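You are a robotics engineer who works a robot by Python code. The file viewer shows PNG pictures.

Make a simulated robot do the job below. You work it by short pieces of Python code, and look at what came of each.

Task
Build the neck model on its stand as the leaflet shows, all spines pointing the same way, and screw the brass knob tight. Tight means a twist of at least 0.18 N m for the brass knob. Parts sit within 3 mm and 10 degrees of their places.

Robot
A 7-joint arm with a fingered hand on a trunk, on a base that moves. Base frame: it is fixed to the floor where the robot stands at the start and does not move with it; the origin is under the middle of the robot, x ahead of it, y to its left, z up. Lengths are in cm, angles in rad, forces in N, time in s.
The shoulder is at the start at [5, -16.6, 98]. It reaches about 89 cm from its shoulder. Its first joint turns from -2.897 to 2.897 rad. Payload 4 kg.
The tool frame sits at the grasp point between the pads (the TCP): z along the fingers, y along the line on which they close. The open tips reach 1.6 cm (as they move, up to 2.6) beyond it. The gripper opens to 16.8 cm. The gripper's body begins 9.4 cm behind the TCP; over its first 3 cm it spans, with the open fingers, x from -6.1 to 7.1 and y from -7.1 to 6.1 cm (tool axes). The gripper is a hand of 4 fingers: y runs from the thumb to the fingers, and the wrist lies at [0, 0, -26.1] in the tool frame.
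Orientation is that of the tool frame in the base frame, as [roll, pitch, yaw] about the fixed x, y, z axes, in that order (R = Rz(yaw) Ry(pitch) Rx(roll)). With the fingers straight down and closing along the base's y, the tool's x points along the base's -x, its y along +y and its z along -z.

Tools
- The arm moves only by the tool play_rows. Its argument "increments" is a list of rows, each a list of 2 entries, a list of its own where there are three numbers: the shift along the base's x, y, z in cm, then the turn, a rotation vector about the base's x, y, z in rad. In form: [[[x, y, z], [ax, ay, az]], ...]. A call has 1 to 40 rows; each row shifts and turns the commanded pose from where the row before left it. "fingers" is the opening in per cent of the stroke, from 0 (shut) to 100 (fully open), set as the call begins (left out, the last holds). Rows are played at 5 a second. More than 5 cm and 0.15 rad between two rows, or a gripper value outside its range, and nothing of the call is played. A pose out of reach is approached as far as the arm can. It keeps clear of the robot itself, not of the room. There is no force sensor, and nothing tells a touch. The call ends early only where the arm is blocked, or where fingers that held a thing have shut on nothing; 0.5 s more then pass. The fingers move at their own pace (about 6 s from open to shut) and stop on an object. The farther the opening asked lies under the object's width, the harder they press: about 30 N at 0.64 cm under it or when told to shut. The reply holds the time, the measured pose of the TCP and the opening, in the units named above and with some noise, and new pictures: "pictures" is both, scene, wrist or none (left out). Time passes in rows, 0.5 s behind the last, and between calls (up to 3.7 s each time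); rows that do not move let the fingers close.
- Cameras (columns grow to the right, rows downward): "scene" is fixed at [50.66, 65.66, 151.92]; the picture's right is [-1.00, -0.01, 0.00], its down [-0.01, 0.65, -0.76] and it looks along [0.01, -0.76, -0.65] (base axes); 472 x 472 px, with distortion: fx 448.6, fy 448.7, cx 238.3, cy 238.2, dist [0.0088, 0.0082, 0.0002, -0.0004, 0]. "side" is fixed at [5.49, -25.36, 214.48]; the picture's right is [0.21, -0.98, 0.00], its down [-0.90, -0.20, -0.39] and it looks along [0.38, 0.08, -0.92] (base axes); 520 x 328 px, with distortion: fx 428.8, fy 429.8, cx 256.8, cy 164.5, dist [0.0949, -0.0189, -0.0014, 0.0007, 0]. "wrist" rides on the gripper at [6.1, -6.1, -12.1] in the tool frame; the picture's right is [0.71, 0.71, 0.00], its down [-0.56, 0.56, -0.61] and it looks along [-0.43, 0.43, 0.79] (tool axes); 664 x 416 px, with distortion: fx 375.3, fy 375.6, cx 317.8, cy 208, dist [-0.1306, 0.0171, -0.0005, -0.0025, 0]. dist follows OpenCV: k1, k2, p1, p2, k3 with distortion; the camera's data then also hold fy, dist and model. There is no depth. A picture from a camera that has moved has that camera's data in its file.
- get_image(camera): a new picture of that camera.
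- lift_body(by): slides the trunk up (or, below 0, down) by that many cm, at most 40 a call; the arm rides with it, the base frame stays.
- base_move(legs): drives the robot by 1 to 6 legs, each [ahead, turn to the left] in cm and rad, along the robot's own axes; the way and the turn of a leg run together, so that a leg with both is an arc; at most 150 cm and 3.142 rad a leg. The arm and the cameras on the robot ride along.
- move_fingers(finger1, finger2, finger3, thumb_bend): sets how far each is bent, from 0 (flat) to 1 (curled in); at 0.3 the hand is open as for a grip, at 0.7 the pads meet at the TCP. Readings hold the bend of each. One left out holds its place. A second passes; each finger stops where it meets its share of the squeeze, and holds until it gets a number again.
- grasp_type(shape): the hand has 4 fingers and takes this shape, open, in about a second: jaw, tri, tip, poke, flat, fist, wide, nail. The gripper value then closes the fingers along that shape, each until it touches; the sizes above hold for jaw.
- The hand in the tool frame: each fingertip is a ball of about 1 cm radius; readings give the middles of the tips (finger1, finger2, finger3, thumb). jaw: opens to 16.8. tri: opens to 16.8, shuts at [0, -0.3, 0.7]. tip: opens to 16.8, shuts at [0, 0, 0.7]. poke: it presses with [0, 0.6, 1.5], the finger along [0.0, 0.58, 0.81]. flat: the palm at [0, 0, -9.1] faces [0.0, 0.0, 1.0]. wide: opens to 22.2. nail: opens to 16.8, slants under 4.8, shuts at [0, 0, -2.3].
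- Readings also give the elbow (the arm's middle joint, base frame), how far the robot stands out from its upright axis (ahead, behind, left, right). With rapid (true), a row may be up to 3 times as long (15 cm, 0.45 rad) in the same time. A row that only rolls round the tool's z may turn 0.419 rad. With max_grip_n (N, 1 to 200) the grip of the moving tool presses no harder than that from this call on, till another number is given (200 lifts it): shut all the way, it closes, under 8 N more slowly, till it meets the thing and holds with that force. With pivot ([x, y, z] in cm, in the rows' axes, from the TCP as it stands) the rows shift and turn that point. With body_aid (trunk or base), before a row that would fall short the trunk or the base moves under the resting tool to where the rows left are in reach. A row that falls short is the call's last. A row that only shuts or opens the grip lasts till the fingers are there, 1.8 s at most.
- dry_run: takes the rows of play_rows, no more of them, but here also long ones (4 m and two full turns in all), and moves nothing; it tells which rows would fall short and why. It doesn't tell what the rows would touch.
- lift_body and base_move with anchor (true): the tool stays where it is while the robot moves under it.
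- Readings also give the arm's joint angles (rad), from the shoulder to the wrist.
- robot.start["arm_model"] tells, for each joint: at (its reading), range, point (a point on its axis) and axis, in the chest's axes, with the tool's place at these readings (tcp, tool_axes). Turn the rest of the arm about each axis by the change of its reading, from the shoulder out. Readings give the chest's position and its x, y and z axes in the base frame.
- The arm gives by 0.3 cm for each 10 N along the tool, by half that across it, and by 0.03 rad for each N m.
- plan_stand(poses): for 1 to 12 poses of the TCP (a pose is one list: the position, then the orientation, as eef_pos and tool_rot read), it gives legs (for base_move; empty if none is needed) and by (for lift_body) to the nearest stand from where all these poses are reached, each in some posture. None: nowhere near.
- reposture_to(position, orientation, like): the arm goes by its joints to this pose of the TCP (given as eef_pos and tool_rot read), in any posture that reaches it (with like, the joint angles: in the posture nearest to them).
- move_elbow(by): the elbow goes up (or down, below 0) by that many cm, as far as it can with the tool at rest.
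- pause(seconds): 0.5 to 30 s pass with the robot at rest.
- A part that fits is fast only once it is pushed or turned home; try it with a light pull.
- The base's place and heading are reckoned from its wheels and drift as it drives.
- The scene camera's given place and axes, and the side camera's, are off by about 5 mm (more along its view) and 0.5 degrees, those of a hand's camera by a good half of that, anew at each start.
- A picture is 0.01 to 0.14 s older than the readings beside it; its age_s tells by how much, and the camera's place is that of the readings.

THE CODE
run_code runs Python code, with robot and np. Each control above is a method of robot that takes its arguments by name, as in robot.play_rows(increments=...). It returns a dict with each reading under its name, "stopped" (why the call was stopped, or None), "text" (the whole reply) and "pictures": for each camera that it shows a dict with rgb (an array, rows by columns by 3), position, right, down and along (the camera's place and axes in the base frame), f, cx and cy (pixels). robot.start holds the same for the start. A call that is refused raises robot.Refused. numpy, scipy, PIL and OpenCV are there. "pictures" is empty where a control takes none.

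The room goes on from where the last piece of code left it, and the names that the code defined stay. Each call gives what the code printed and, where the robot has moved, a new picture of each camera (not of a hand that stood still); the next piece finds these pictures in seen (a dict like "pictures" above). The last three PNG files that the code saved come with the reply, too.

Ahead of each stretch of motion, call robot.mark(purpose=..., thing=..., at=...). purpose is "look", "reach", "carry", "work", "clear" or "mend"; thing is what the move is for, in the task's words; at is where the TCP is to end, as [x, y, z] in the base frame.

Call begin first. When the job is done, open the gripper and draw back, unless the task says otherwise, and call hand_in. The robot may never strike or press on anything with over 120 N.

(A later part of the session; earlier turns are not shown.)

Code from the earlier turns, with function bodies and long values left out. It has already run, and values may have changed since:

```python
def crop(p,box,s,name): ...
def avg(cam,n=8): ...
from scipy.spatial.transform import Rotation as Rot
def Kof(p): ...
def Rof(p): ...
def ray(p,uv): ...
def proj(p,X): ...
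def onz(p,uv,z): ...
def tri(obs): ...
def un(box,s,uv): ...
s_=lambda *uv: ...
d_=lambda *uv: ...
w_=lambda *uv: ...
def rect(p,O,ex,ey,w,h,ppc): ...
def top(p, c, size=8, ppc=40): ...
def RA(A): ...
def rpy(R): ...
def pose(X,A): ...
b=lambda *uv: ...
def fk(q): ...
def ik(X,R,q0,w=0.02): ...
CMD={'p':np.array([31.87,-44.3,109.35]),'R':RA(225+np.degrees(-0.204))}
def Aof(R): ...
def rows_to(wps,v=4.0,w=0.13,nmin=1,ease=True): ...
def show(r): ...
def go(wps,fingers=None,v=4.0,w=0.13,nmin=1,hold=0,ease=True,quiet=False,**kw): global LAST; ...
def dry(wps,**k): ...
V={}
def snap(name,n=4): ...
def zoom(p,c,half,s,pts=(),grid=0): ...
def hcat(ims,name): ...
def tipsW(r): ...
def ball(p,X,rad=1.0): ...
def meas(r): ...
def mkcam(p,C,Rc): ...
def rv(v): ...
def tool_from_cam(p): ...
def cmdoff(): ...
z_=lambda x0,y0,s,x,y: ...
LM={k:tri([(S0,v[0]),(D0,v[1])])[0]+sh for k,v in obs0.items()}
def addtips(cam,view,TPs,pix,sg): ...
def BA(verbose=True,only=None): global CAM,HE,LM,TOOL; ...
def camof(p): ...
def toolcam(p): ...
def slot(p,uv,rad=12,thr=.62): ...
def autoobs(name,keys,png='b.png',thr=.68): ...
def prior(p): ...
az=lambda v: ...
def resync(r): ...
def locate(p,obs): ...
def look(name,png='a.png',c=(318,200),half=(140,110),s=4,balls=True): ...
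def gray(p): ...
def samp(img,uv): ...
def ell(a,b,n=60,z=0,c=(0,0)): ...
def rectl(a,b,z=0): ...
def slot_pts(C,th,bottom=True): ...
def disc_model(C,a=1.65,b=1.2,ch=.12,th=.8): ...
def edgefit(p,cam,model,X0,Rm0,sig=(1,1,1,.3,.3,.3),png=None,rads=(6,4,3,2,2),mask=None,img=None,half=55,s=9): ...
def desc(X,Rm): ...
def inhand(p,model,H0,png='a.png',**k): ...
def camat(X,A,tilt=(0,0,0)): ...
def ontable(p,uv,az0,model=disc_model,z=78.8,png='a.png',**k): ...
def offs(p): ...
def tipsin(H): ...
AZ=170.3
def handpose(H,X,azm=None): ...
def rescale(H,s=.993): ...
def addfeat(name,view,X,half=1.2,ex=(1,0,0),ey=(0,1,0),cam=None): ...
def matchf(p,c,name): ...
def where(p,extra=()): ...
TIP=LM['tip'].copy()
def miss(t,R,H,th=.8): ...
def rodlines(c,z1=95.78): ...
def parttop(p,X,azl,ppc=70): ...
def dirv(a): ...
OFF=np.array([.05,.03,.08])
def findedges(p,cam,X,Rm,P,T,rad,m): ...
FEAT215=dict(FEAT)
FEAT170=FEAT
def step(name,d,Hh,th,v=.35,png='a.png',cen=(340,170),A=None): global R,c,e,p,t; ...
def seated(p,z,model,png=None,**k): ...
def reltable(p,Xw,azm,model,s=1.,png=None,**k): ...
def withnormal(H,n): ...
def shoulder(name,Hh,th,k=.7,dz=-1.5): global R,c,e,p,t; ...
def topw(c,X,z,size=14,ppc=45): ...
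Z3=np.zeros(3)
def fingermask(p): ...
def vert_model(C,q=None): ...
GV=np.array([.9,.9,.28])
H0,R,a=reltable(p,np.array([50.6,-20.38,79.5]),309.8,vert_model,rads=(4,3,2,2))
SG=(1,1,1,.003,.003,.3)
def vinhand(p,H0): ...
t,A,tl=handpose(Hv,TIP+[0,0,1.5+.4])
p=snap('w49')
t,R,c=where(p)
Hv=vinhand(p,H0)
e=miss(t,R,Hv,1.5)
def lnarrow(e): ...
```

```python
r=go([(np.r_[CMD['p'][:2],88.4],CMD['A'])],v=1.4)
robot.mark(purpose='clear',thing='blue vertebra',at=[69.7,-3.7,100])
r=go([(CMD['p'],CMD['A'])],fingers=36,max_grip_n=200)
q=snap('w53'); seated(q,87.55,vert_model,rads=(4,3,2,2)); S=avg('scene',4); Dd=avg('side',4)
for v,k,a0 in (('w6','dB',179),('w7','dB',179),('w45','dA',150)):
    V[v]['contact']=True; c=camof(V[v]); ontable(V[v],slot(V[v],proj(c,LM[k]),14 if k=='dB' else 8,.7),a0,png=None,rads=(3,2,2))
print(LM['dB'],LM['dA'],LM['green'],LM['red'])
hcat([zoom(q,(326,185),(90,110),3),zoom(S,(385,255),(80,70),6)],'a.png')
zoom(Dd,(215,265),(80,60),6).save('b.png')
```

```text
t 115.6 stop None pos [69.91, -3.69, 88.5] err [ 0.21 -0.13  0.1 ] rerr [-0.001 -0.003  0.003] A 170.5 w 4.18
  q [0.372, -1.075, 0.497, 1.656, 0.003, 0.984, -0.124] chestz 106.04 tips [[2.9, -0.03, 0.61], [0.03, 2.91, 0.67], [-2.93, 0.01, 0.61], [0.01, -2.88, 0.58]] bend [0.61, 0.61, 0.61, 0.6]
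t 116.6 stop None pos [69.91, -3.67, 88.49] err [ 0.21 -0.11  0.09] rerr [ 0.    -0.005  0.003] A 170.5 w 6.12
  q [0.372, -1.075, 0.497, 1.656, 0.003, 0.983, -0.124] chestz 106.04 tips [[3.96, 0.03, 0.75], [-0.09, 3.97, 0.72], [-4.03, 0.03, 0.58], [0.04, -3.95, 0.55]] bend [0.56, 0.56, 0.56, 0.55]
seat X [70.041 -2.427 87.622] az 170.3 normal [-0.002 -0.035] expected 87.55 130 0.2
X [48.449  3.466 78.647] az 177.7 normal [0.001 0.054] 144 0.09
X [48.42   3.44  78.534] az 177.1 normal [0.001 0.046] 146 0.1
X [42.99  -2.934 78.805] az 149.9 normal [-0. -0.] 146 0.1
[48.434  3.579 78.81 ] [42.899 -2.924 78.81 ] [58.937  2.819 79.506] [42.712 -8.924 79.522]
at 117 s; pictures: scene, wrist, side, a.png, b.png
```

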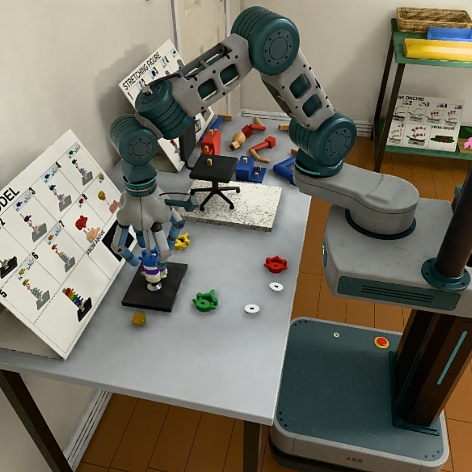

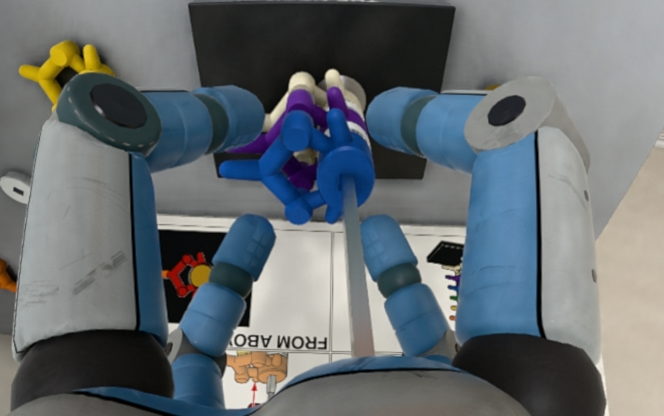

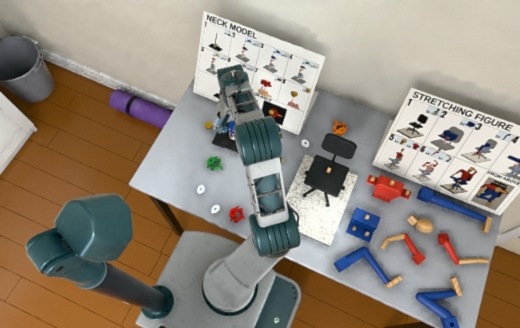

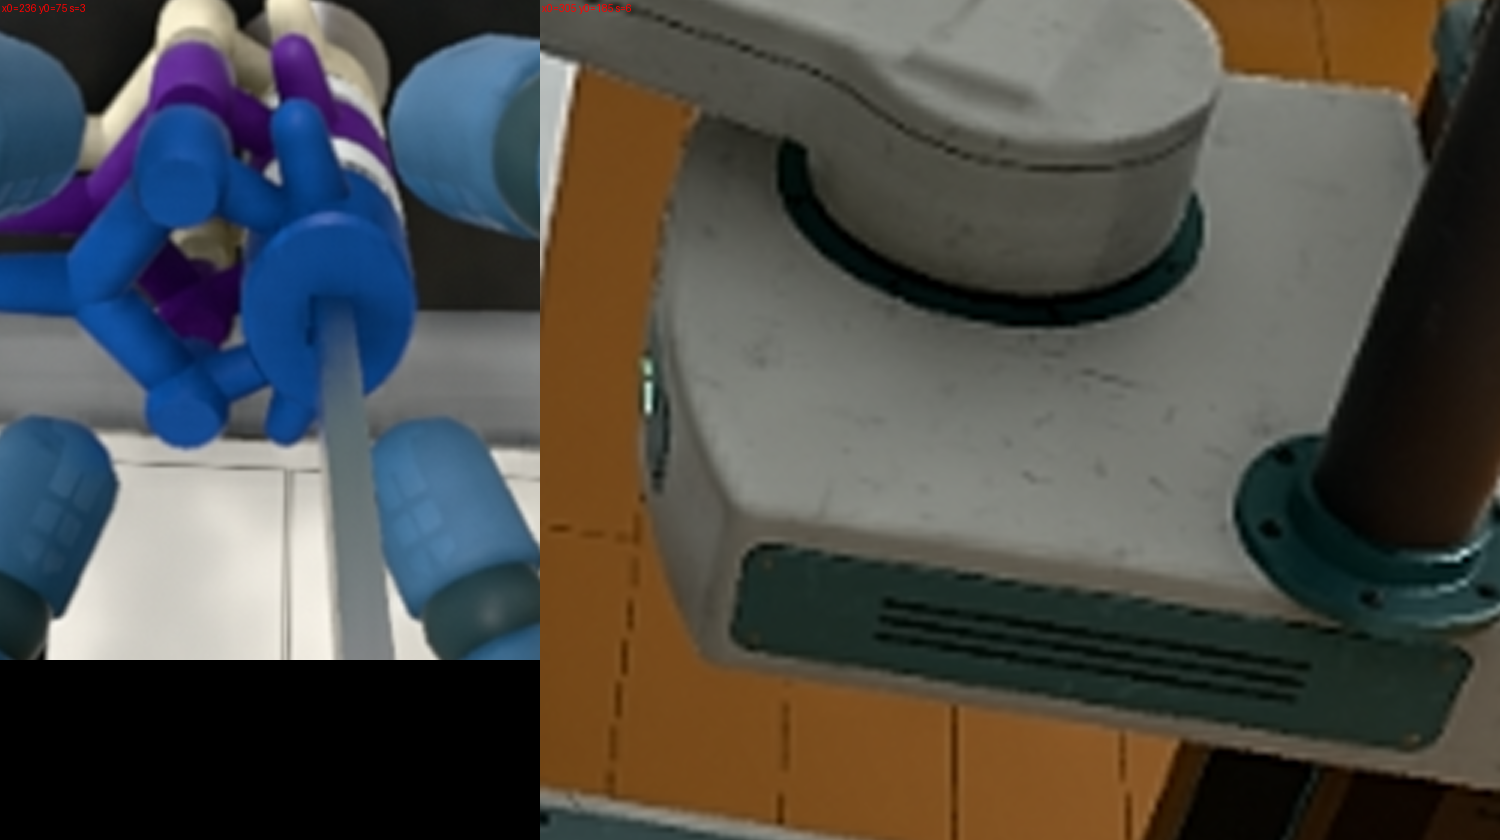

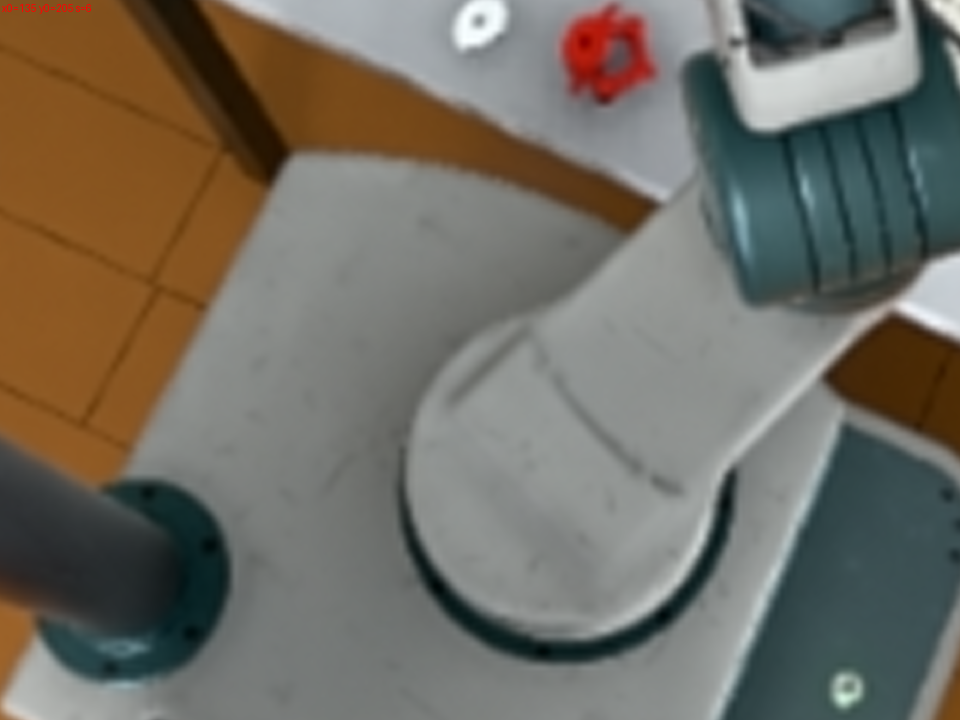

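```python
X,e_=tri([(CAM['S'],z_(305,185,6,733-540,512)),(CAM['D'],z_(135,205,6,290,152))]); print(X,e_)
for u in [(290,152),(400,160),(500,182),(620,232)]: print(onz(CAM['D'],z_(135,205,6,*u),X[2]))
o,d=ray(CAM['S'],z_(305,185,6,705-540,660)); print('bottom',o+d*(X[1]-o[1])/d[1])
for k,a in (('dA',150),('dA',142),('dB',189)): print(k,a,[LM[k][:2]+dirv(a)[:2]*s_ for s_ in (12.4,-12.4)])
tl=dirv(240)*.05
dry([(np.r_[CMD['p'][:2],100],171),([50,-3,95],190,tl),([42.9,-2.9,85],195,tl),([42.9,-2.9,77],195,tl)])
```

```text
[31.583  2.747 89.367] [array([-0.2, -0.1]), array([-0.1,  0.1])]
[31.616  2.735 89.367]
[32.398 -2.652 89.367]
[32.406 -7.736 89.367]
[ 31.302 -14.071  89.367]
bottom [31.499  2.747 82.086]
dA 150 [array([32.16 ,  3.276]), array([53.638, -9.124])]
dA 142 [array([33.128,  4.71 ]), array([ 52.67 , -10.559])]
dB 189 [array([36.187,  1.64 ]), array([60.682,  5.519])]
16 would fall short: row 16 (row 16: the arm would meet the robot's body; short by 1.0 cm and 0.0 rad; the last pose is in reach with the trunk moved by -5.0 cm; with body_aid the robot looks for a place from which the rows are in reach)
fingertips at the last pose, as now bent (base frame): [[39.6, -1.0, 76.2], [45.0, 0.5, 76.4], [46.5, -5.0, 76.7], [41.0, -6.4, 76.5]]
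at 117 s; pictures: scene, wrist, side
```

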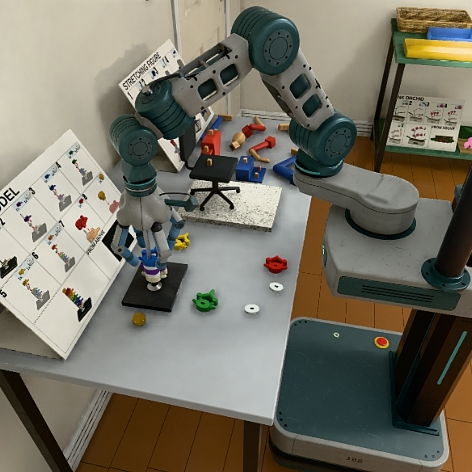

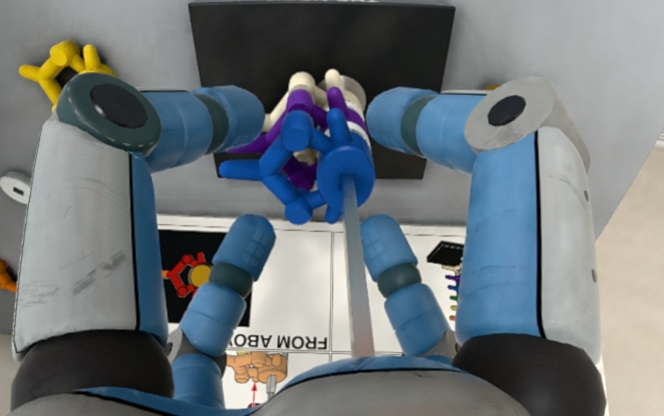

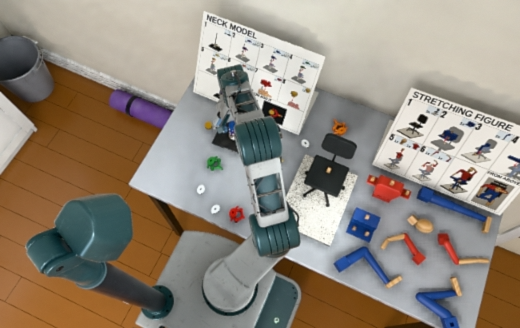

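```python
r=robot.grasp_type(shape='nail'); LAST=r
for A in (195,205,15,20,25):
    tl=dirv(240)*.055
    print(A,end=' '); rows,Q=rows_to([(np.r_[CMD['p'][:2],100],171),([50,-3,95],(A*2+171)/3,tl),([45.5,-3.5,84],A,tl),([44.5,-3.2,79.8],A,tl),([42.9,-2.9,79.],A,tl),([42.9,-2.9,77],A,tl)],v=3,w=.14)
    print(len(rows),robot.dry_run(increments=rows)['text'].split('\n')[0][:330])
```

```text
195 20 would fall short: row 16, 17, 18, 19 (row 16: the arm would meet the robot's body; short by 1.7 cm and 0.017 rad; the last pose is in reach with the trunk moved by -15.0 cm; with body_aid the robot looks for a place from which the rows are in reach)
205 20 would fall short: row 15, 16, 17, 18, 19 (row 15: the arm would meet the robot's body; short by 1.6 cm and 0.017 rad; the last pose is in reach with the trunk moved by -15.0 cm; with body_aid the robot looks for a place from which the rows are in reach)
15 29 would fall short: row 24, 25, 26, 27, 28 (row 24: the arm would meet the robot's body; short by 1.8 cm and 0.105 rad; the last pose is in reach with the trunk moved by -15.0 cm; with body_aid the robot looks for a place from which the rows are in reach)
20 28 would fall short: row 23, 24, 25, 26, 27 (row 23: the arm would meet the robot's body; short by 1.7 cm and 0.105 rad; the last pose is in reach with the trunk moved by -15.0 cm; with body_aid the robot looks for a place from which the rows are in reach)
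25 28 would fall short: row 23, 24, 25, 26, 27 (row 23: the arm would meet the robot's body; short by 1.9 cm and 0.105 rad; the last pose is in reach with the trunk moved by -15.0 cm; with body_aid the robot looks for a place from which the rows are in reach)
at 118 s; pictures: scene, wrist, side
```

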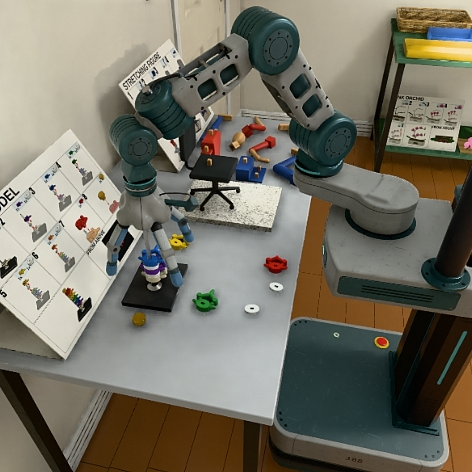

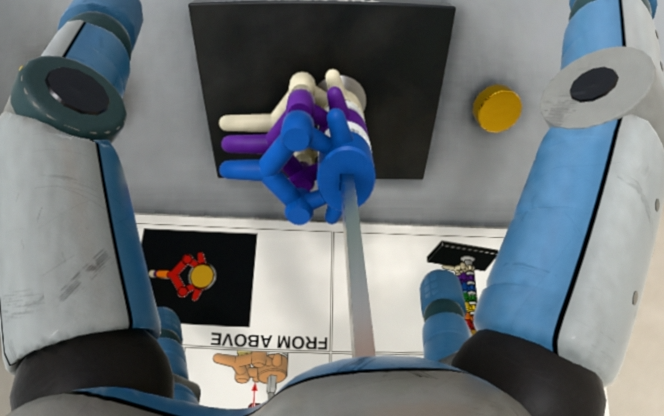

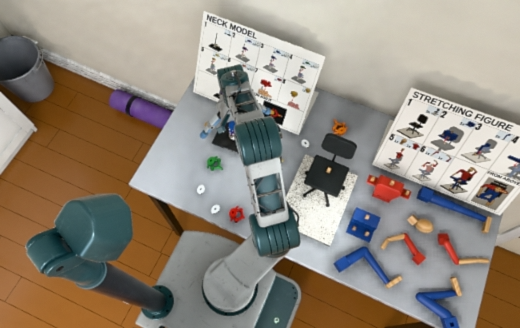

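```python
def pose2(X,A,tl=Z3): return [float(x) for x in X]+[float(x) for x in rpy(rv(tl)@RA(A))]
print(robot.plan_stand(poses=[pose2([42.9,-2.9,76.9],195,dirv(240)*.055),pose2([42.9,-2.9,84],195,dirv(240)*.055),pose2([70,-3,102],215)])['text'])
r=go([(np.r_[CMD['p'][:2],100],176,Z3)],fingers=20,v=2.5)
robot.mark(purpose='reach',thing='third white disc',at=[42.9,-2.9,77])
def basemove(legs):
    global LAST
    b0=LAST['robot x, y, heading']; r=robot.base_move(legs=legs); b1=r['robot x, y, heading']; print(b0,b1,r['stopped'])
    Rz=rv([0,0,b1[2]-b0[2]]); CMD['p']=np.r_[b1[:2],0]+Rz@(CMD['p']-np.r_[b0[:2],0]); CMD['A']+=np.degrees(b1[2]-b0[2]); CMD['tilt']=Rz@CMD['tilt']; CMD['R']=rv(CMD['tilt'])@RA(CMD['A'])
    LAST=r; show(r)
basemove([[-5.5,0]])
p=snap('w54'); t,R,c=where(p)
```

```text
legs: [[0.0, -0.785], [-10.61, 0.0], [0.0, 0.785]]
by: 0.0
t 119.5 stop None pos [69.8, -3.49, 100.12] err [0.1  0.07 0.12] rerr [0.003 0.    0.003] A 176.1 w 4.4
  q [0.302, -0.988, 0.332, 1.484, -0.007, 1.325, -0.23] chestz 106.04 tips [[12.39, 0.02, -1.37], [-0.03, 3.06, -2.09], [-12.33, 0.09, -1.29], [0.02, -2.81, -2.27]] bend [0.04, 0.65, 0.05, 0.45]
[13.47, -13.01, -0.202] [8.22, -12.01, -0.203] None
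t 120.7 stop None pos [64.48, -2.65, 100.05] err [ 0.02 -0.03  0.05] rerr [ 0.    -0.002  0.002] A 176.0 w 3.38
  q [0.302, -0.988, 0.332, 1.484, -0.005, 1.325, -0.23] chestz 105.96 tips [[12.29, -0.03, -1.1], [0.02, 2.58, -2.4], [-12.33, 0.09, -1.29], [0.01, -2.53, -2.31]] bend [0.05, 0.69, 0.04, 0.45]
feat [('c3', [0.2, -0.5]), ('yellow', [-0.3, -0.3]), ('c2', [0.2, 0.7])] t [ 64.435  -2.544 100.051] prior d [-0.035  0.075  0.011]
at 121 s; pictures: scene, wrist, side
```

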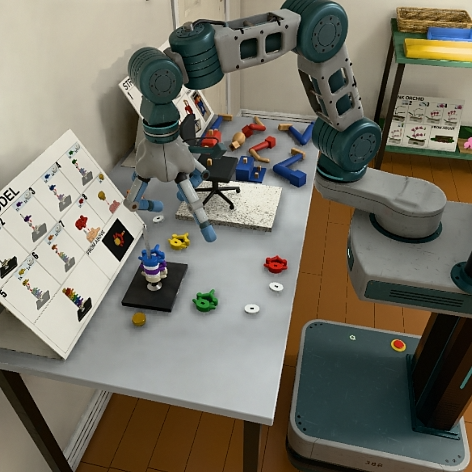

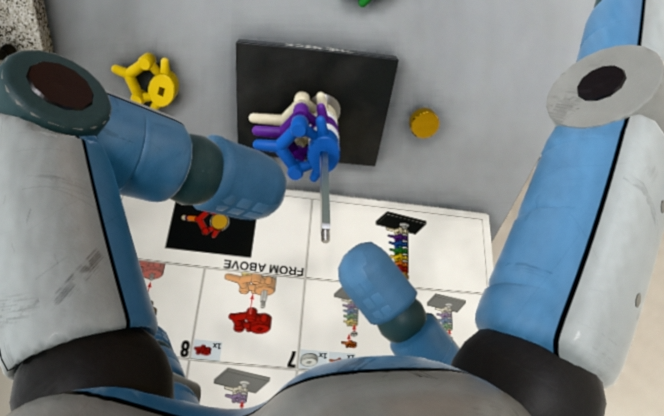

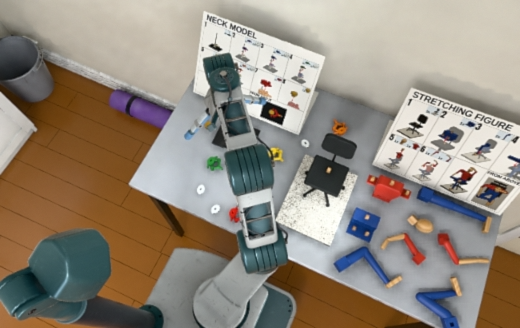

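```python
aD=150; g=LM['dA']-OFF+[.03,-.08,0]; tl=dirv(aD+90)*0.06
wps=[([54,-2.8,95],187),(np.r_[g[:2]+[1,0],85],aD+45,tl),(np.r_[g[:2],79.5],aD+45,tl)]
rows,Q=rows_to(wps+[(np.r_[g[:2],76.9],aD+45,tl)],v=3); txt=robot.dry_run(increments=rows)['text']; print(txt)
if txt.startswith('every'):
    r=go(wps,v=3.2)
    p=snap('w55');p['contact']=True; H,R,a=reltable(p,LM['dA'],aD,disc_model,.993,png='a.png')
```

```text
every row is in reach
fingertips at the last pose, as now bent (base frame): [[32.2, 3.2, 77.4], [44.0, -0.7, 79.4], [53.5, -9.1, 79.0], [41.4, -5.2, 79.3]]
t 123.5 stop None pos [42.91, -3.04, 79.65] err [ 0.03 -0.01  0.15] rerr [ 0.004 -0.002  0.005] A 195.3 w 3.41
  q [0.588, -1.773, 0.333, 2.351, 0.065, 0.449, -0.101] chestz 106.09 tips [[12.34, -0.01, -1.24], [-0.04, 2.57, -2.36], [-12.33, 0.09, -1.29], [-0.04, -2.75, -2.26]] bend [0.05, 0.69, 0.04, 0.45]
in tool [-0.05   0.105  0.694] world [42.912 -2.985 78.874] az 153.3 [0.001 0.003] 140 0.1
at 124 s; pictures: scene, wrist, side, a.png
```

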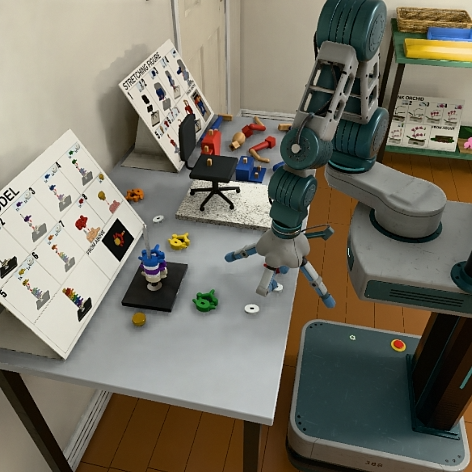

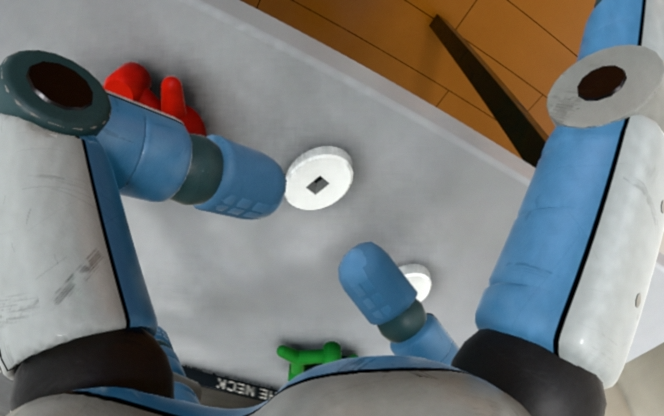

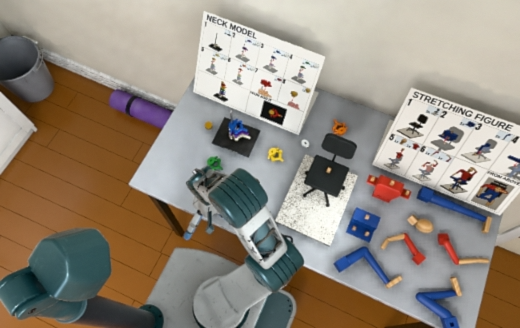

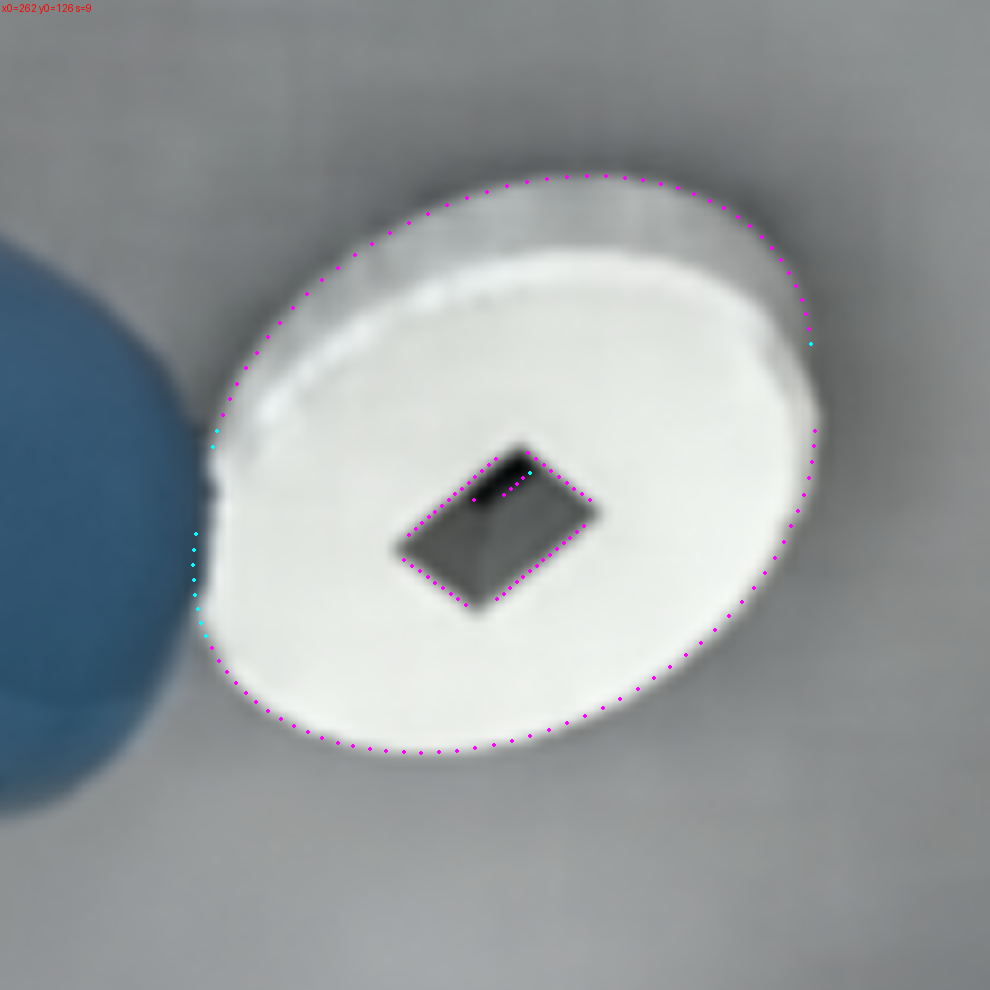

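```python
def pickdisc(n,Xw,a,H,R,thing):
    d=R@(H[0]-[0,0,-1.78]); assert np.linalg.norm(d[:2])<.6
    go([(CMD['p']+d,a+45)],v=.9)
    p=snap(n+'a'); p['contact']=True; H0,R,a=reltable(p,Xw,a,disc_model,.993)
    assert np.linalg.norm(H0[0][:2])<.25 and abs(H0[0][2]+1.78)<.13
    go([(CMD['p'],CMD['A'])],fingers=0,hold=1,max_grip_n=5)
    p=snap(n+'b'); H=inhand(p,disc_model,H0,png=None); tipsin(H)
    assert 1.3<LAST['grip_width']<1.9
    robot.mark(purpose='carry',thing=thing,at=[70,-2.4,88.6])
    go([(CMD['p']+[0,0,2.5],CMD['A'])],v=.8)
    p=snap(n+'c'); H=inhand(p,disc_model,H,png='a.png',s=5); tipsin(H)
    return H0,H
H0,H=pickdisc('w56',LM['dA'],153,H,R,'third white disc')
```

```text
t 124.6 stop None pos [43.24, -3.02, 77.05] err [0.14 0.01 0.02] rerr [ 0.004  0.    -0.001] A 198.0 w 3.41
  q [0.576, -1.751, 0.422, 2.344, 0.061, 0.365, -0.152] chestz 106.09 tips [[12.34, -0.01, -1.24], [-0.04, 2.57, -2.36], [-12.33, 0.09, -1.29], [-0.04, -2.75, -2.26]] bend [0.05, 0.69, 0.04, 0.45]
in tool [ 0.102 -0.147 -1.722] world [42.994 -2.945 78.839] az 153.2 [ 0. -0.] 139 0.1
t 126.4 stop None pos [43.26, -3.03, 77.21] err [0.16 0.   0.18] rerr [ 0.002 -0.009  0.001] A 198.1 w 1.54
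  q [0.574, -1.759, 0.419, 2.347, 0.07, 0.363, -0.145] chestz 106.09 tips [[10.99, 0.0, -0.24], [-0.04, 1.71, -2.41], [-11.8, 0.04, -0.8], [0.01, -1.69, -2.39]] bend [0.17, 0.74, 0.1, 0.53]
in tool [ 0.07   0.061 -1.547] axis [ 0.997 -0.005 -0.073] normal [-0.073 -0.024 -0.997] 107 0.1
tips in part [array([10.795,  0.054, -2.101]), array([-0.055, -1.669,  0.829]), array([-11.893,   0.081,   0.125]), array([0.011, 1.73 , 0.887])]
t 127.9 stop None pos [43.17, -3.05, 79.76] err [ 0.07 -0.02  0.23] rerr [ 0.002 -0.002 -0.001] A 198.0 w 1.54
  q [0.572, -1.752, 0.33, 2.351, 0.068, 0.454, -0.155] chestz 106.09 tips [[10.17, 0.0, 0.19], [-0.04, 1.71, -2.41], [-10.21, 0.0, 0.21], [0.03, -1.69, -2.34]] bend [0.24, 0.74, 0.23, 0.53]
in tool [ 0.079  0.052 -1.554] axis [ 0.998 -0.001 -0.067] normal [-0.067 -0.022 -0.998] 110 0.1
tips in part [array([ 9.951,  0.09 , -2.416]), array([-0.063, -1.676,  0.826]), array([-10.384,   0.09 ,  -1.067]), array([0.006, 1.725, 0.825])]
at 128 s; pictures: scene, wrist, side, a.png
```

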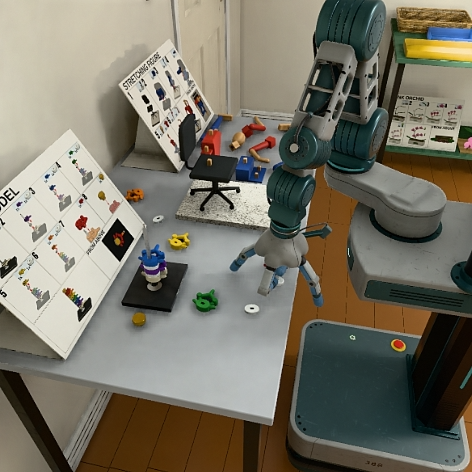

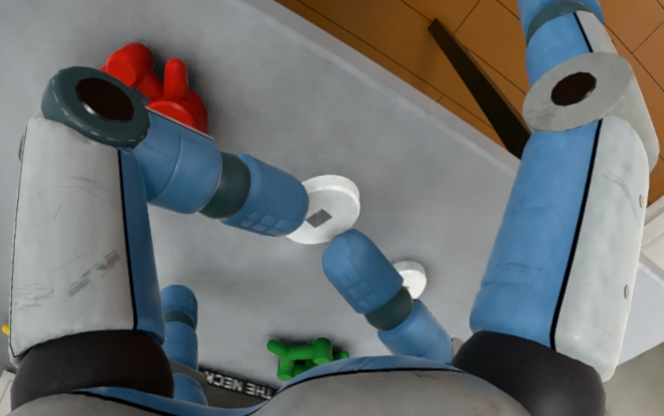

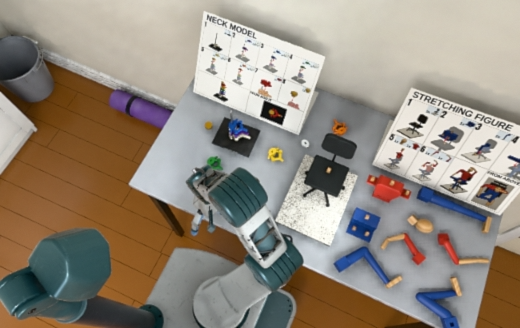

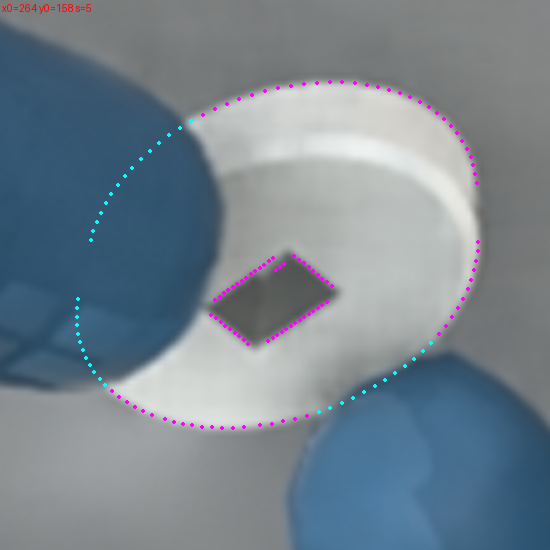

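```python
ODO=np.array([-.04,.08,0]); ODOYAW=0.
def prior(p):
    t1,R1=tool_from_cam(p); ts=[t1];Rs=[R1]
    if p.get('r'): t2,R2=meas(p['r']); ts.append(t2);Rs.append(R2)
    return np.mean(ts,0)+p.get('odo',0),rv([0,0,p.get('odoyaw',0)])@Rot.from_matrix(Rs).mean().as_matrix()
def snap(name,n=4):
    p=avg('wrist',n); p['cmd']=dict(CMD); p['r']=LAST; p['odo']=ODO.copy(); p['odoyaw']=ODOYAW; V[name]=p; return p
FEAT=FEAT215
Hd=rescale(withnormal(H,(-.067,-.01)))
t,A,tl=handpose(Hd,TIP+[0,0,.8+.35]); t=t-OFF-ODO; print(t,A,tl)
r=go([([45,-3,92],201),([54,-2.8,99.3],207),(t+[-.6,0,2.6],A,tl),(t,A,tl)],v=3.6)
p=snap('w57'); t,R,c=where(p); H=inhand(p,disc_model,H,png=None); Hd=((Hd[0]+rescale(H)[0])/2,Hd[1]); e=miss(t,R,Hd)
zoom(p,(318,160),(70,100),3,rodlines(c)).save('a.png')
```

```text
[70.203 -2.615 96.295] 215.30218593896686 [-0.021 -0.064 -0.001]
t 131.2 stop None pos [70.42, -2.53, 96.33] err [0.22 0.08 0.03] rerr [-0.001  0.002 -0.004] A 215.1 w 1.49
  q [0.316, -1.002, 0.532, 1.318, 0.15, 1.243, -1.061] chestz 106.1 tips [[10.17, 0.0, 0.19], [-0.04, 1.71, -2.41], [-10.21, 0.0, 0.21], [0.03, -1.69, -2.34]] bend [0.24, 0.74, 0.23, 0.53]
feat [('c2', [0.0, -0.2]), ('knob', [0.1, 0.1])] t [70.177 -2.453 96.284] prior d [-0.112  0.029  0.013]
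in tool [ 0.095  0.035 -1.587] axis [ 0.998 -0.003 -0.07 ] normal [-0.07  -0.01  -0.998] 108 0.1
hole bottom - tip (long, narrow, up) [ 0.05  -0.039  0.275] az 170.1 tilt [0.004 0.   ]
at 131 s; pictures: scene, wrist, side, a.png
```

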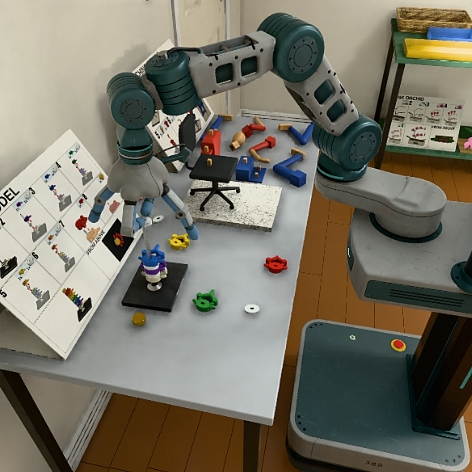

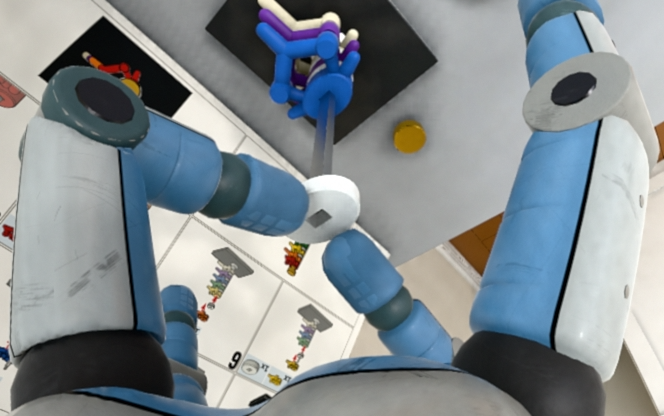

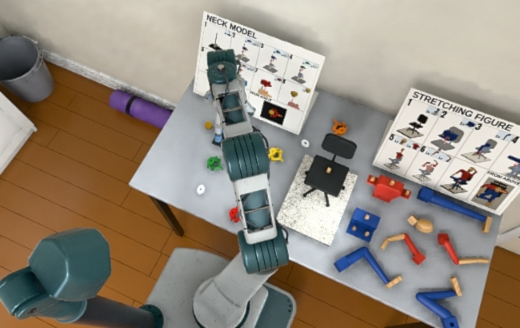

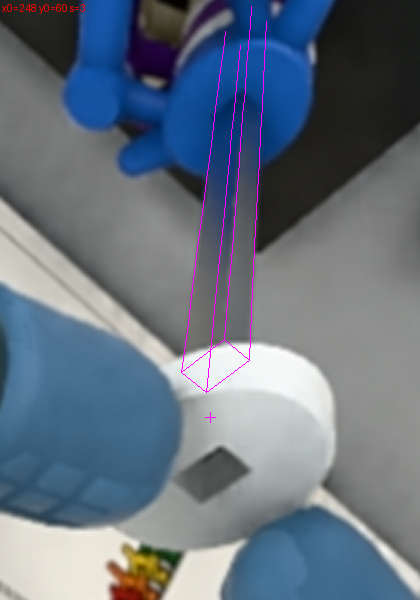

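```python
step('w58',np.r_[-e[:2]*.6,-e[2]-.82],Hd,.8,v=.4)
```

```text
t 132.3 stop None pos [70.33, -2.53, 95.25] err [0.1  0.11 0.05] rerr [-0.001  0.002 -0.003] A 215.1 w 1.49
  q [0.325, -1.009, 0.546, 1.337, 0.138, 1.21, -1.049] chestz 106.1 tips [[10.17, 0.0, 0.19], [-0.04, 1.71, -2.41], [-10.21, 0.0, 0.21], [0.03, -1.69, -2.34]] bend [0.24, 0.74, 0.23, 0.53]
feat [('c2', [-0.0, -0.1]), ('c4', [-0.0, -0.1]), ('knob', [0.1, 0.1])] t [70.19  -2.537 95.21 ] prior d [-0.086 -0.049 -0.004]
hole bottom - tip (long, narrow, up) [ 0.023  0.042 -0.799] az 170.1 tilt [0.004 0.001]
at 132 s; pictures: scene, wrist, side, a.png
```

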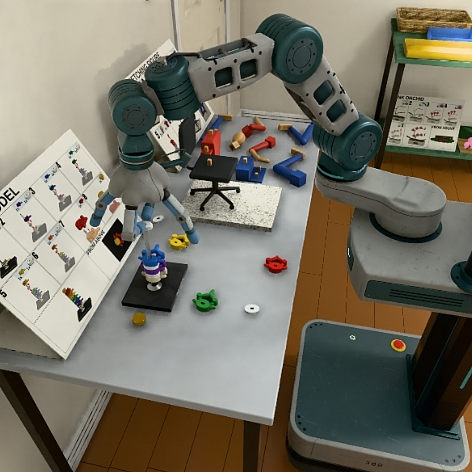

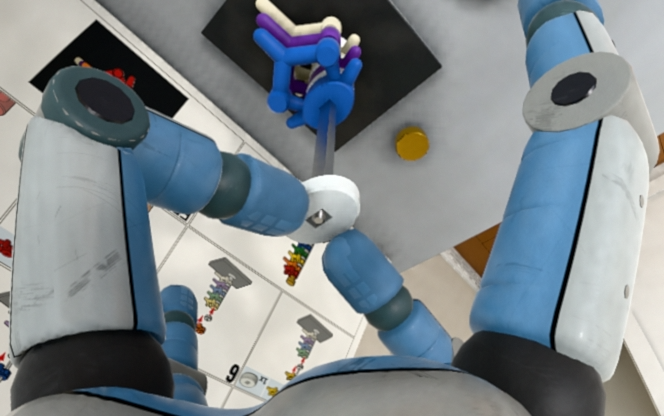

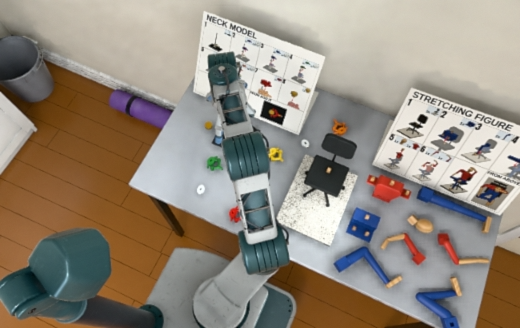

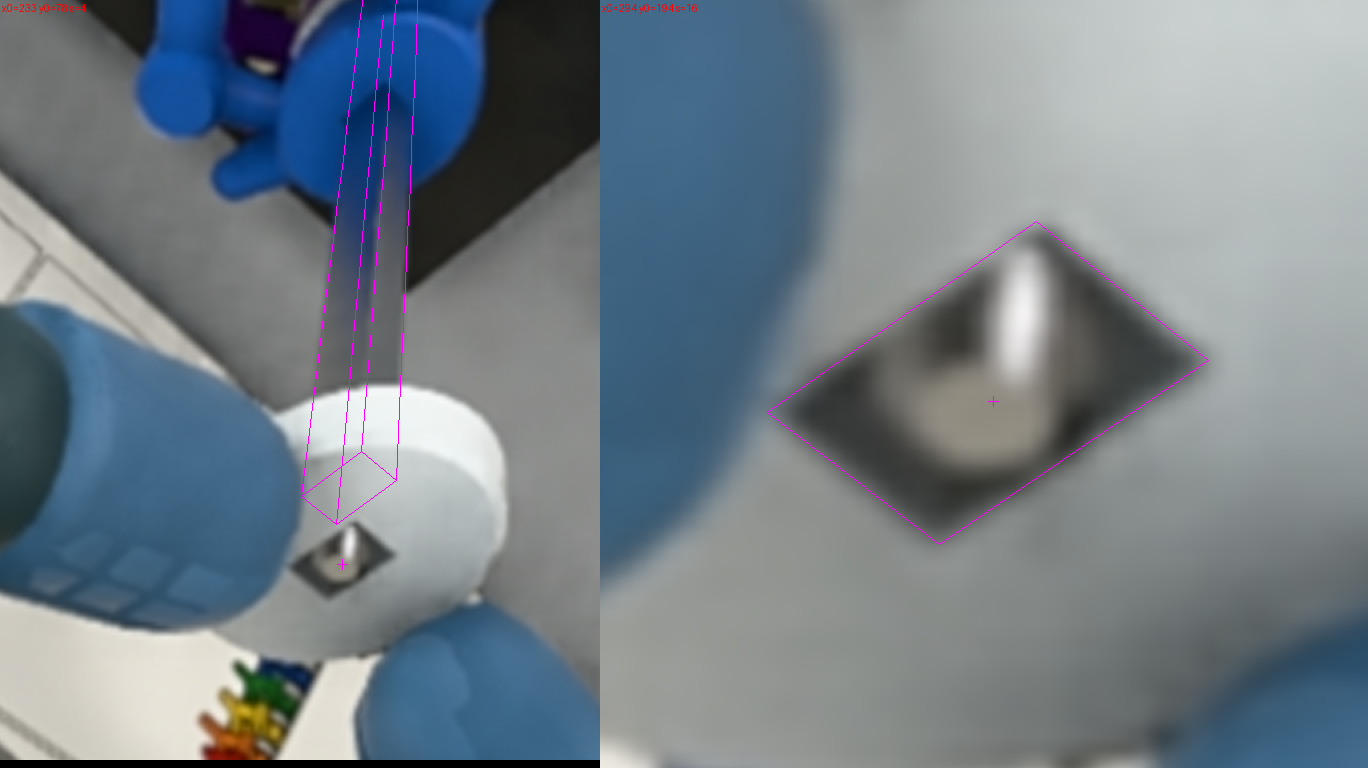

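```python
shoulder('w59',Hd,.8)
```

```text
t 133.4 stop None pos [70.31, -2.59, 94.67] err [0.06 0.03 0.17] rerr [ 0.    -0.    -0.003] A 215.2 w 1.49
  q [0.328, -1.012, 0.553, 1.346, 0.133, 1.192, -1.042] chestz 106.1 tips [[10.17, 0.0, 0.19], [-0.04, 1.71, -2.41], [-10.21, 0.0, 0.21], [0.03, -1.69, -2.34]] bend [0.24, 0.74, 0.23, 0.53]
feat [('c2', [-0.1, -0.1]), ('c4', [0.0, -0.0]), ('knob', [0.1, 0.2])] t [70.196 -2.507 94.627] prior d [-0.049  0.022 -0.   ]
hole bottom - tip (long, narrow, up) [ 0.024  0.012 -1.382] az 170.1 tilt [ 0.002 -0.   ]
at 133 s; pictures: scene, wrist, side, a.png
```

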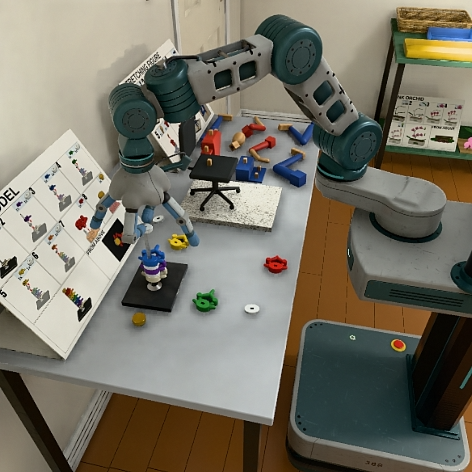

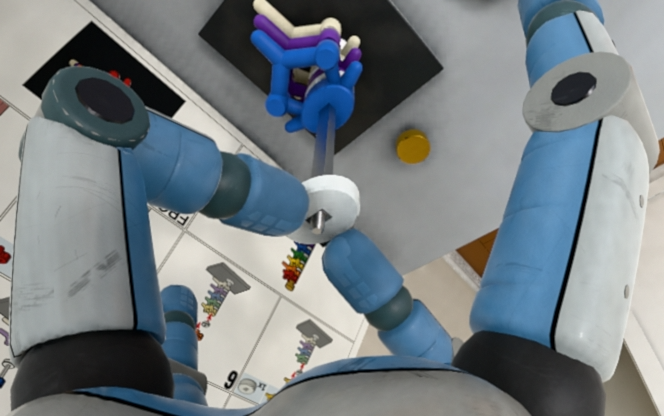

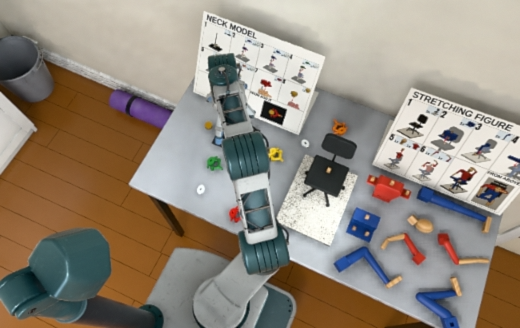

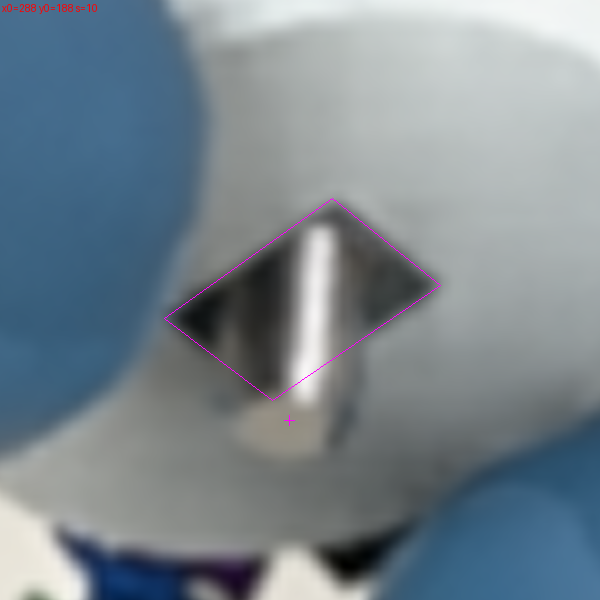

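```python
r=go([(np.r_[CMD['p'][:2],88.5],CMD['A'])],v=1.3)
robot.mark(purpose='clear',thing='third white disc',at=[70,-2.4,100])
r=go([(CMD['p'],CMD['A'])],fingers=22,max_grip_n=200,quiet=True)
q=snap('w60'); seated(q,88.4,disc_model)
r=go([(np.r_[CMD['p'][:2],92],CMD['A'])],v=2.5,quiet=True)
r=robot.grasp_type(shape='jaw')
aV=154; g=LM['green']+1.27*dirv(aV+90)-OFF-ODO
robot.mark(purpose='reach',thing='green vertebra',at=[float(g[0]),float(g[1]),79.8])
r=go([(np.r_[CMD['p'][:2],98],211,Z3),([68,-1.8,100.5],200),([60,1,98],175),(np.r_[g[:2],90],aV+3),(np.r_[g[:2],82.5],aV)],fingers=33,v=2.6)
p=snap('w61');p['contact']=True; H,R,a=reltable(p,LM['green'],aV,vert_model,rads=(6,4,3,2,2))
hcat([zoom(q,(316,185),(70,100),3),zoom(p,(326,150),(90,80),4)],'a.png')
```

```text
t 135.3 stop None pos [70.3, -2.51, 88.5] err [0.05 0.11 0.  ] rerr [0.001 0.001 0.002] A 215.4 w 1.49
  q [0.354, -1.037, 0.637, 1.428, 0.094, 1.028, -1.009] chestz 106.1 tips [[11.13, 0.02, -0.14], [-0.04, 1.71, -2.41], [-11.1, 0.07, -0.19], [0.03, -1.69, -2.34]] bend [0.17, 0.74, 0.16, 0.53]
seat X [70.031 -2.392 88.355] az 171.7 normal [ 0.013 -0.01 ] expected 88.4 116 0.11
t 142.3 stop None pos [58.52, 1.57, 82.58] err [0.15 0.   0.08] rerr [ 0.002 -0.003  0.002] A 154.1 w 5.35
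  q [0.34, -1.206, 0.518, 1.869, 0.0, 0.75, 0.328] chestz 106.07 tips [[3.81, 0.0, 0.74], [0.05, 3.76, 0.65], [-3.71, 0.03, 0.68], [-0.09, -3.71, 0.72]] bend [0.57, 0.57, 0.57, 0.57]
in tool [0.883 0.927 3.097] world [59.038  2.875 79.459] az 155.6 [-0. -0.] 161 0.2
at 142 s; pictures: scene, wrist, side, a.png
```

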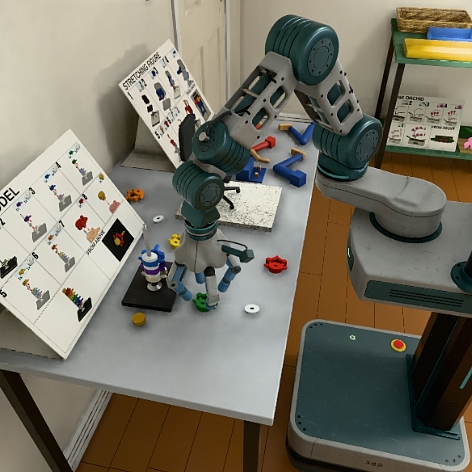

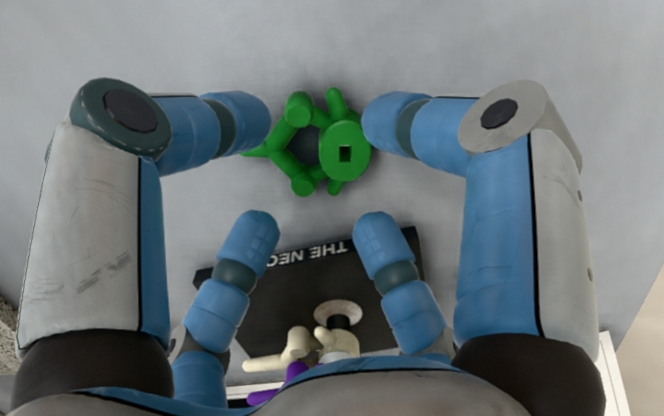

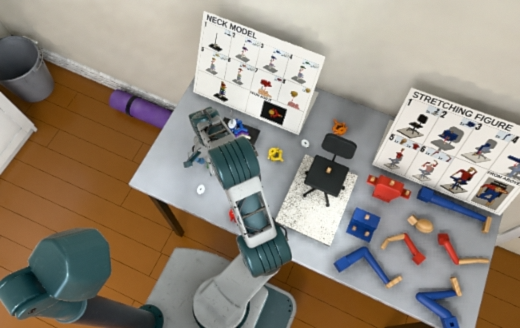

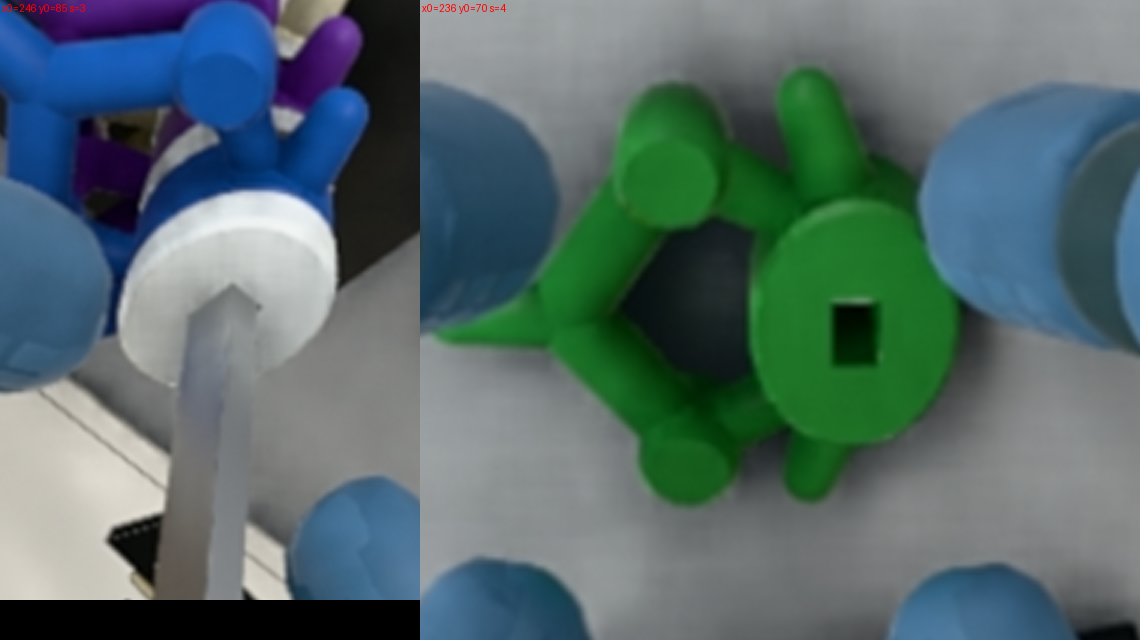

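```python
def pickvert(n,Xw,a,H,R,thing,Aoff=0,G=None):
    G=GV if G is None else G
    A=a+Aoff; A+=360*round((CMD['A']-A)/360); Rn=rv([0,0,np.radians(A-CMD['A'])])@R
    d=R@H[0]-Rn@G; assert np.linalg.norm(d[:2])<.8; d[2]=np.clip(CMD['p'][2]+d[2],79.62,79.74)-CMD['p'][2]
    go([(CMD['p']+d,A)],v=1.2)
    p=snap(n+'a');p['contact']=True; H0,R,a=reltable(p,Xw,a,vert_model,rads=(6,4,3,2,2)); assert np.linalg.norm(H0[0]-G)<.3
    go([(CMD['p'],CMD['A'])],fingers=0,hold=1,max_grip_n=8); assert 3.8<LAST['grip_width']<4.6
    robot.mark(purpose='carry',thing=thing,at=[69.8,-3.7,90])
    go([(CMD['p']+[0,0,2.5],CMD['A'])],v=1.2,quiet=True)
    p=snap(n+'c'); Hv=vinhand(p,H0); assert np.linalg.norm(Hv[0]-G)<.3
    return H0,Hv
H0,Hv=pickvert('w62',LM['green']+[.08,.04,0],a,H,R,'green vertebra')
FEAT=FEAT170
t,A,tl=handpose(Hv,TIP+[0,0,1.5+.35]); t=t-OFF-ODO; print(t,A,tl)
r=go([([58.8,1.4,93],159),([62,-.2,100.3],164),(t+[-.5,.25,2.2],A,tl),(t,A,tl)],v=3.5)
p=snap('w63'); t,R,c=where(p); Hv=vinhand(p,H0); e=miss(t,R,Hv,1.5)
zoom(p,(335,130),(90,110),3,rodlines(c)).save('a.png')
```

```text
t 143.4 stop None pos [58.37, 1.73, 79.75] err [-0.07  0.18  0.07] rerr [-0.001  0.     0.001] A 155.6 w 5.37
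  q [0.335, -1.201, 0.588, 1.873, 0.0, 0.682, 0.302] chestz 106.08 tips [[3.81, 0.0, 0.74], [0.05, 3.76, 0.65], [-3.71, 0.03, 0.68], [-0.09, -3.71, 0.72]] bend [0.57, 0.57, 0.57, 0.57]
in tool [0.862 0.933 0.234] world [58.923  2.934 79.512] az 155.7 [ 0. -0.] 160 0.1
t 144.7 stop None pos [58.37, 1.75, 79.74] err [-0.07  0.2   0.06] rerr [-0.001 -0.001  0.001] A 155.6 w 3.85
  q [0.335, -1.201, 0.588, 1.873, -0.002, 0.681, 0.304] chestz 106.07 tips [[2.93, 0.0, 0.7], [-0.07, 3.12, 0.73], [-2.85, -0.01, 0.64], [-0.05, -2.85, 0.73]] bend [0.61, 0.6, 0.61, 0.61]
in tool [0.929 0.944 0.109] axis [ 0.713 -0.701 -0.012] normal [-0.004  0.014 -1.   ] 129 0.19
  slot [349.744 191.537] sym [0.934 0.934 0.102] fit [0.883 1.003 0.219]
[69.726 -3.854 98.771] 170.75110007728628 [-0.001  0.001  0.   ]
t 148.6 stop None pos [69.81, -3.84, 98.64] err [ 0.08  0.01 -0.13] rerr [ 0.001  0.    -0.001] A 170.7 w 3.85
  q [0.253, -0.848, 0.496, 1.286, -0.005, 1.361, -0.229] chestz 106.05 tips [[2.93, 0.0, 0.7], [-0.07, 3.12, 0.73], [-2.89, -0.09, 0.62], [-0.05, -2.85, 0.73]] bend [0.61, 0.6, 0.61, 0.61]
feat [('knob', [0.0, -0.1]), ('yellow', [0.0, -0.1]), ('plate', [-0.1, 0.1])] t [69.718 -3.741 98.734] prior d [-0.062 -0.054  0.043]
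in tool [0.934 0.937 0.098] axis [ 0.712 -0.702 -0.011] normal [-0.006  0.011 -1.   ] 126 0.11
  slot [349.766 191.463] sym [0.935 0.935 0.107] fit [0.891 0.994 0.208]
hole bottom - tip (long, narrow, up) [0.025 0.    0.236] az 170.3 tilt [ 0.001 -0.   ]
at 149 s; pictures: scene, wrist, side, a.png
```

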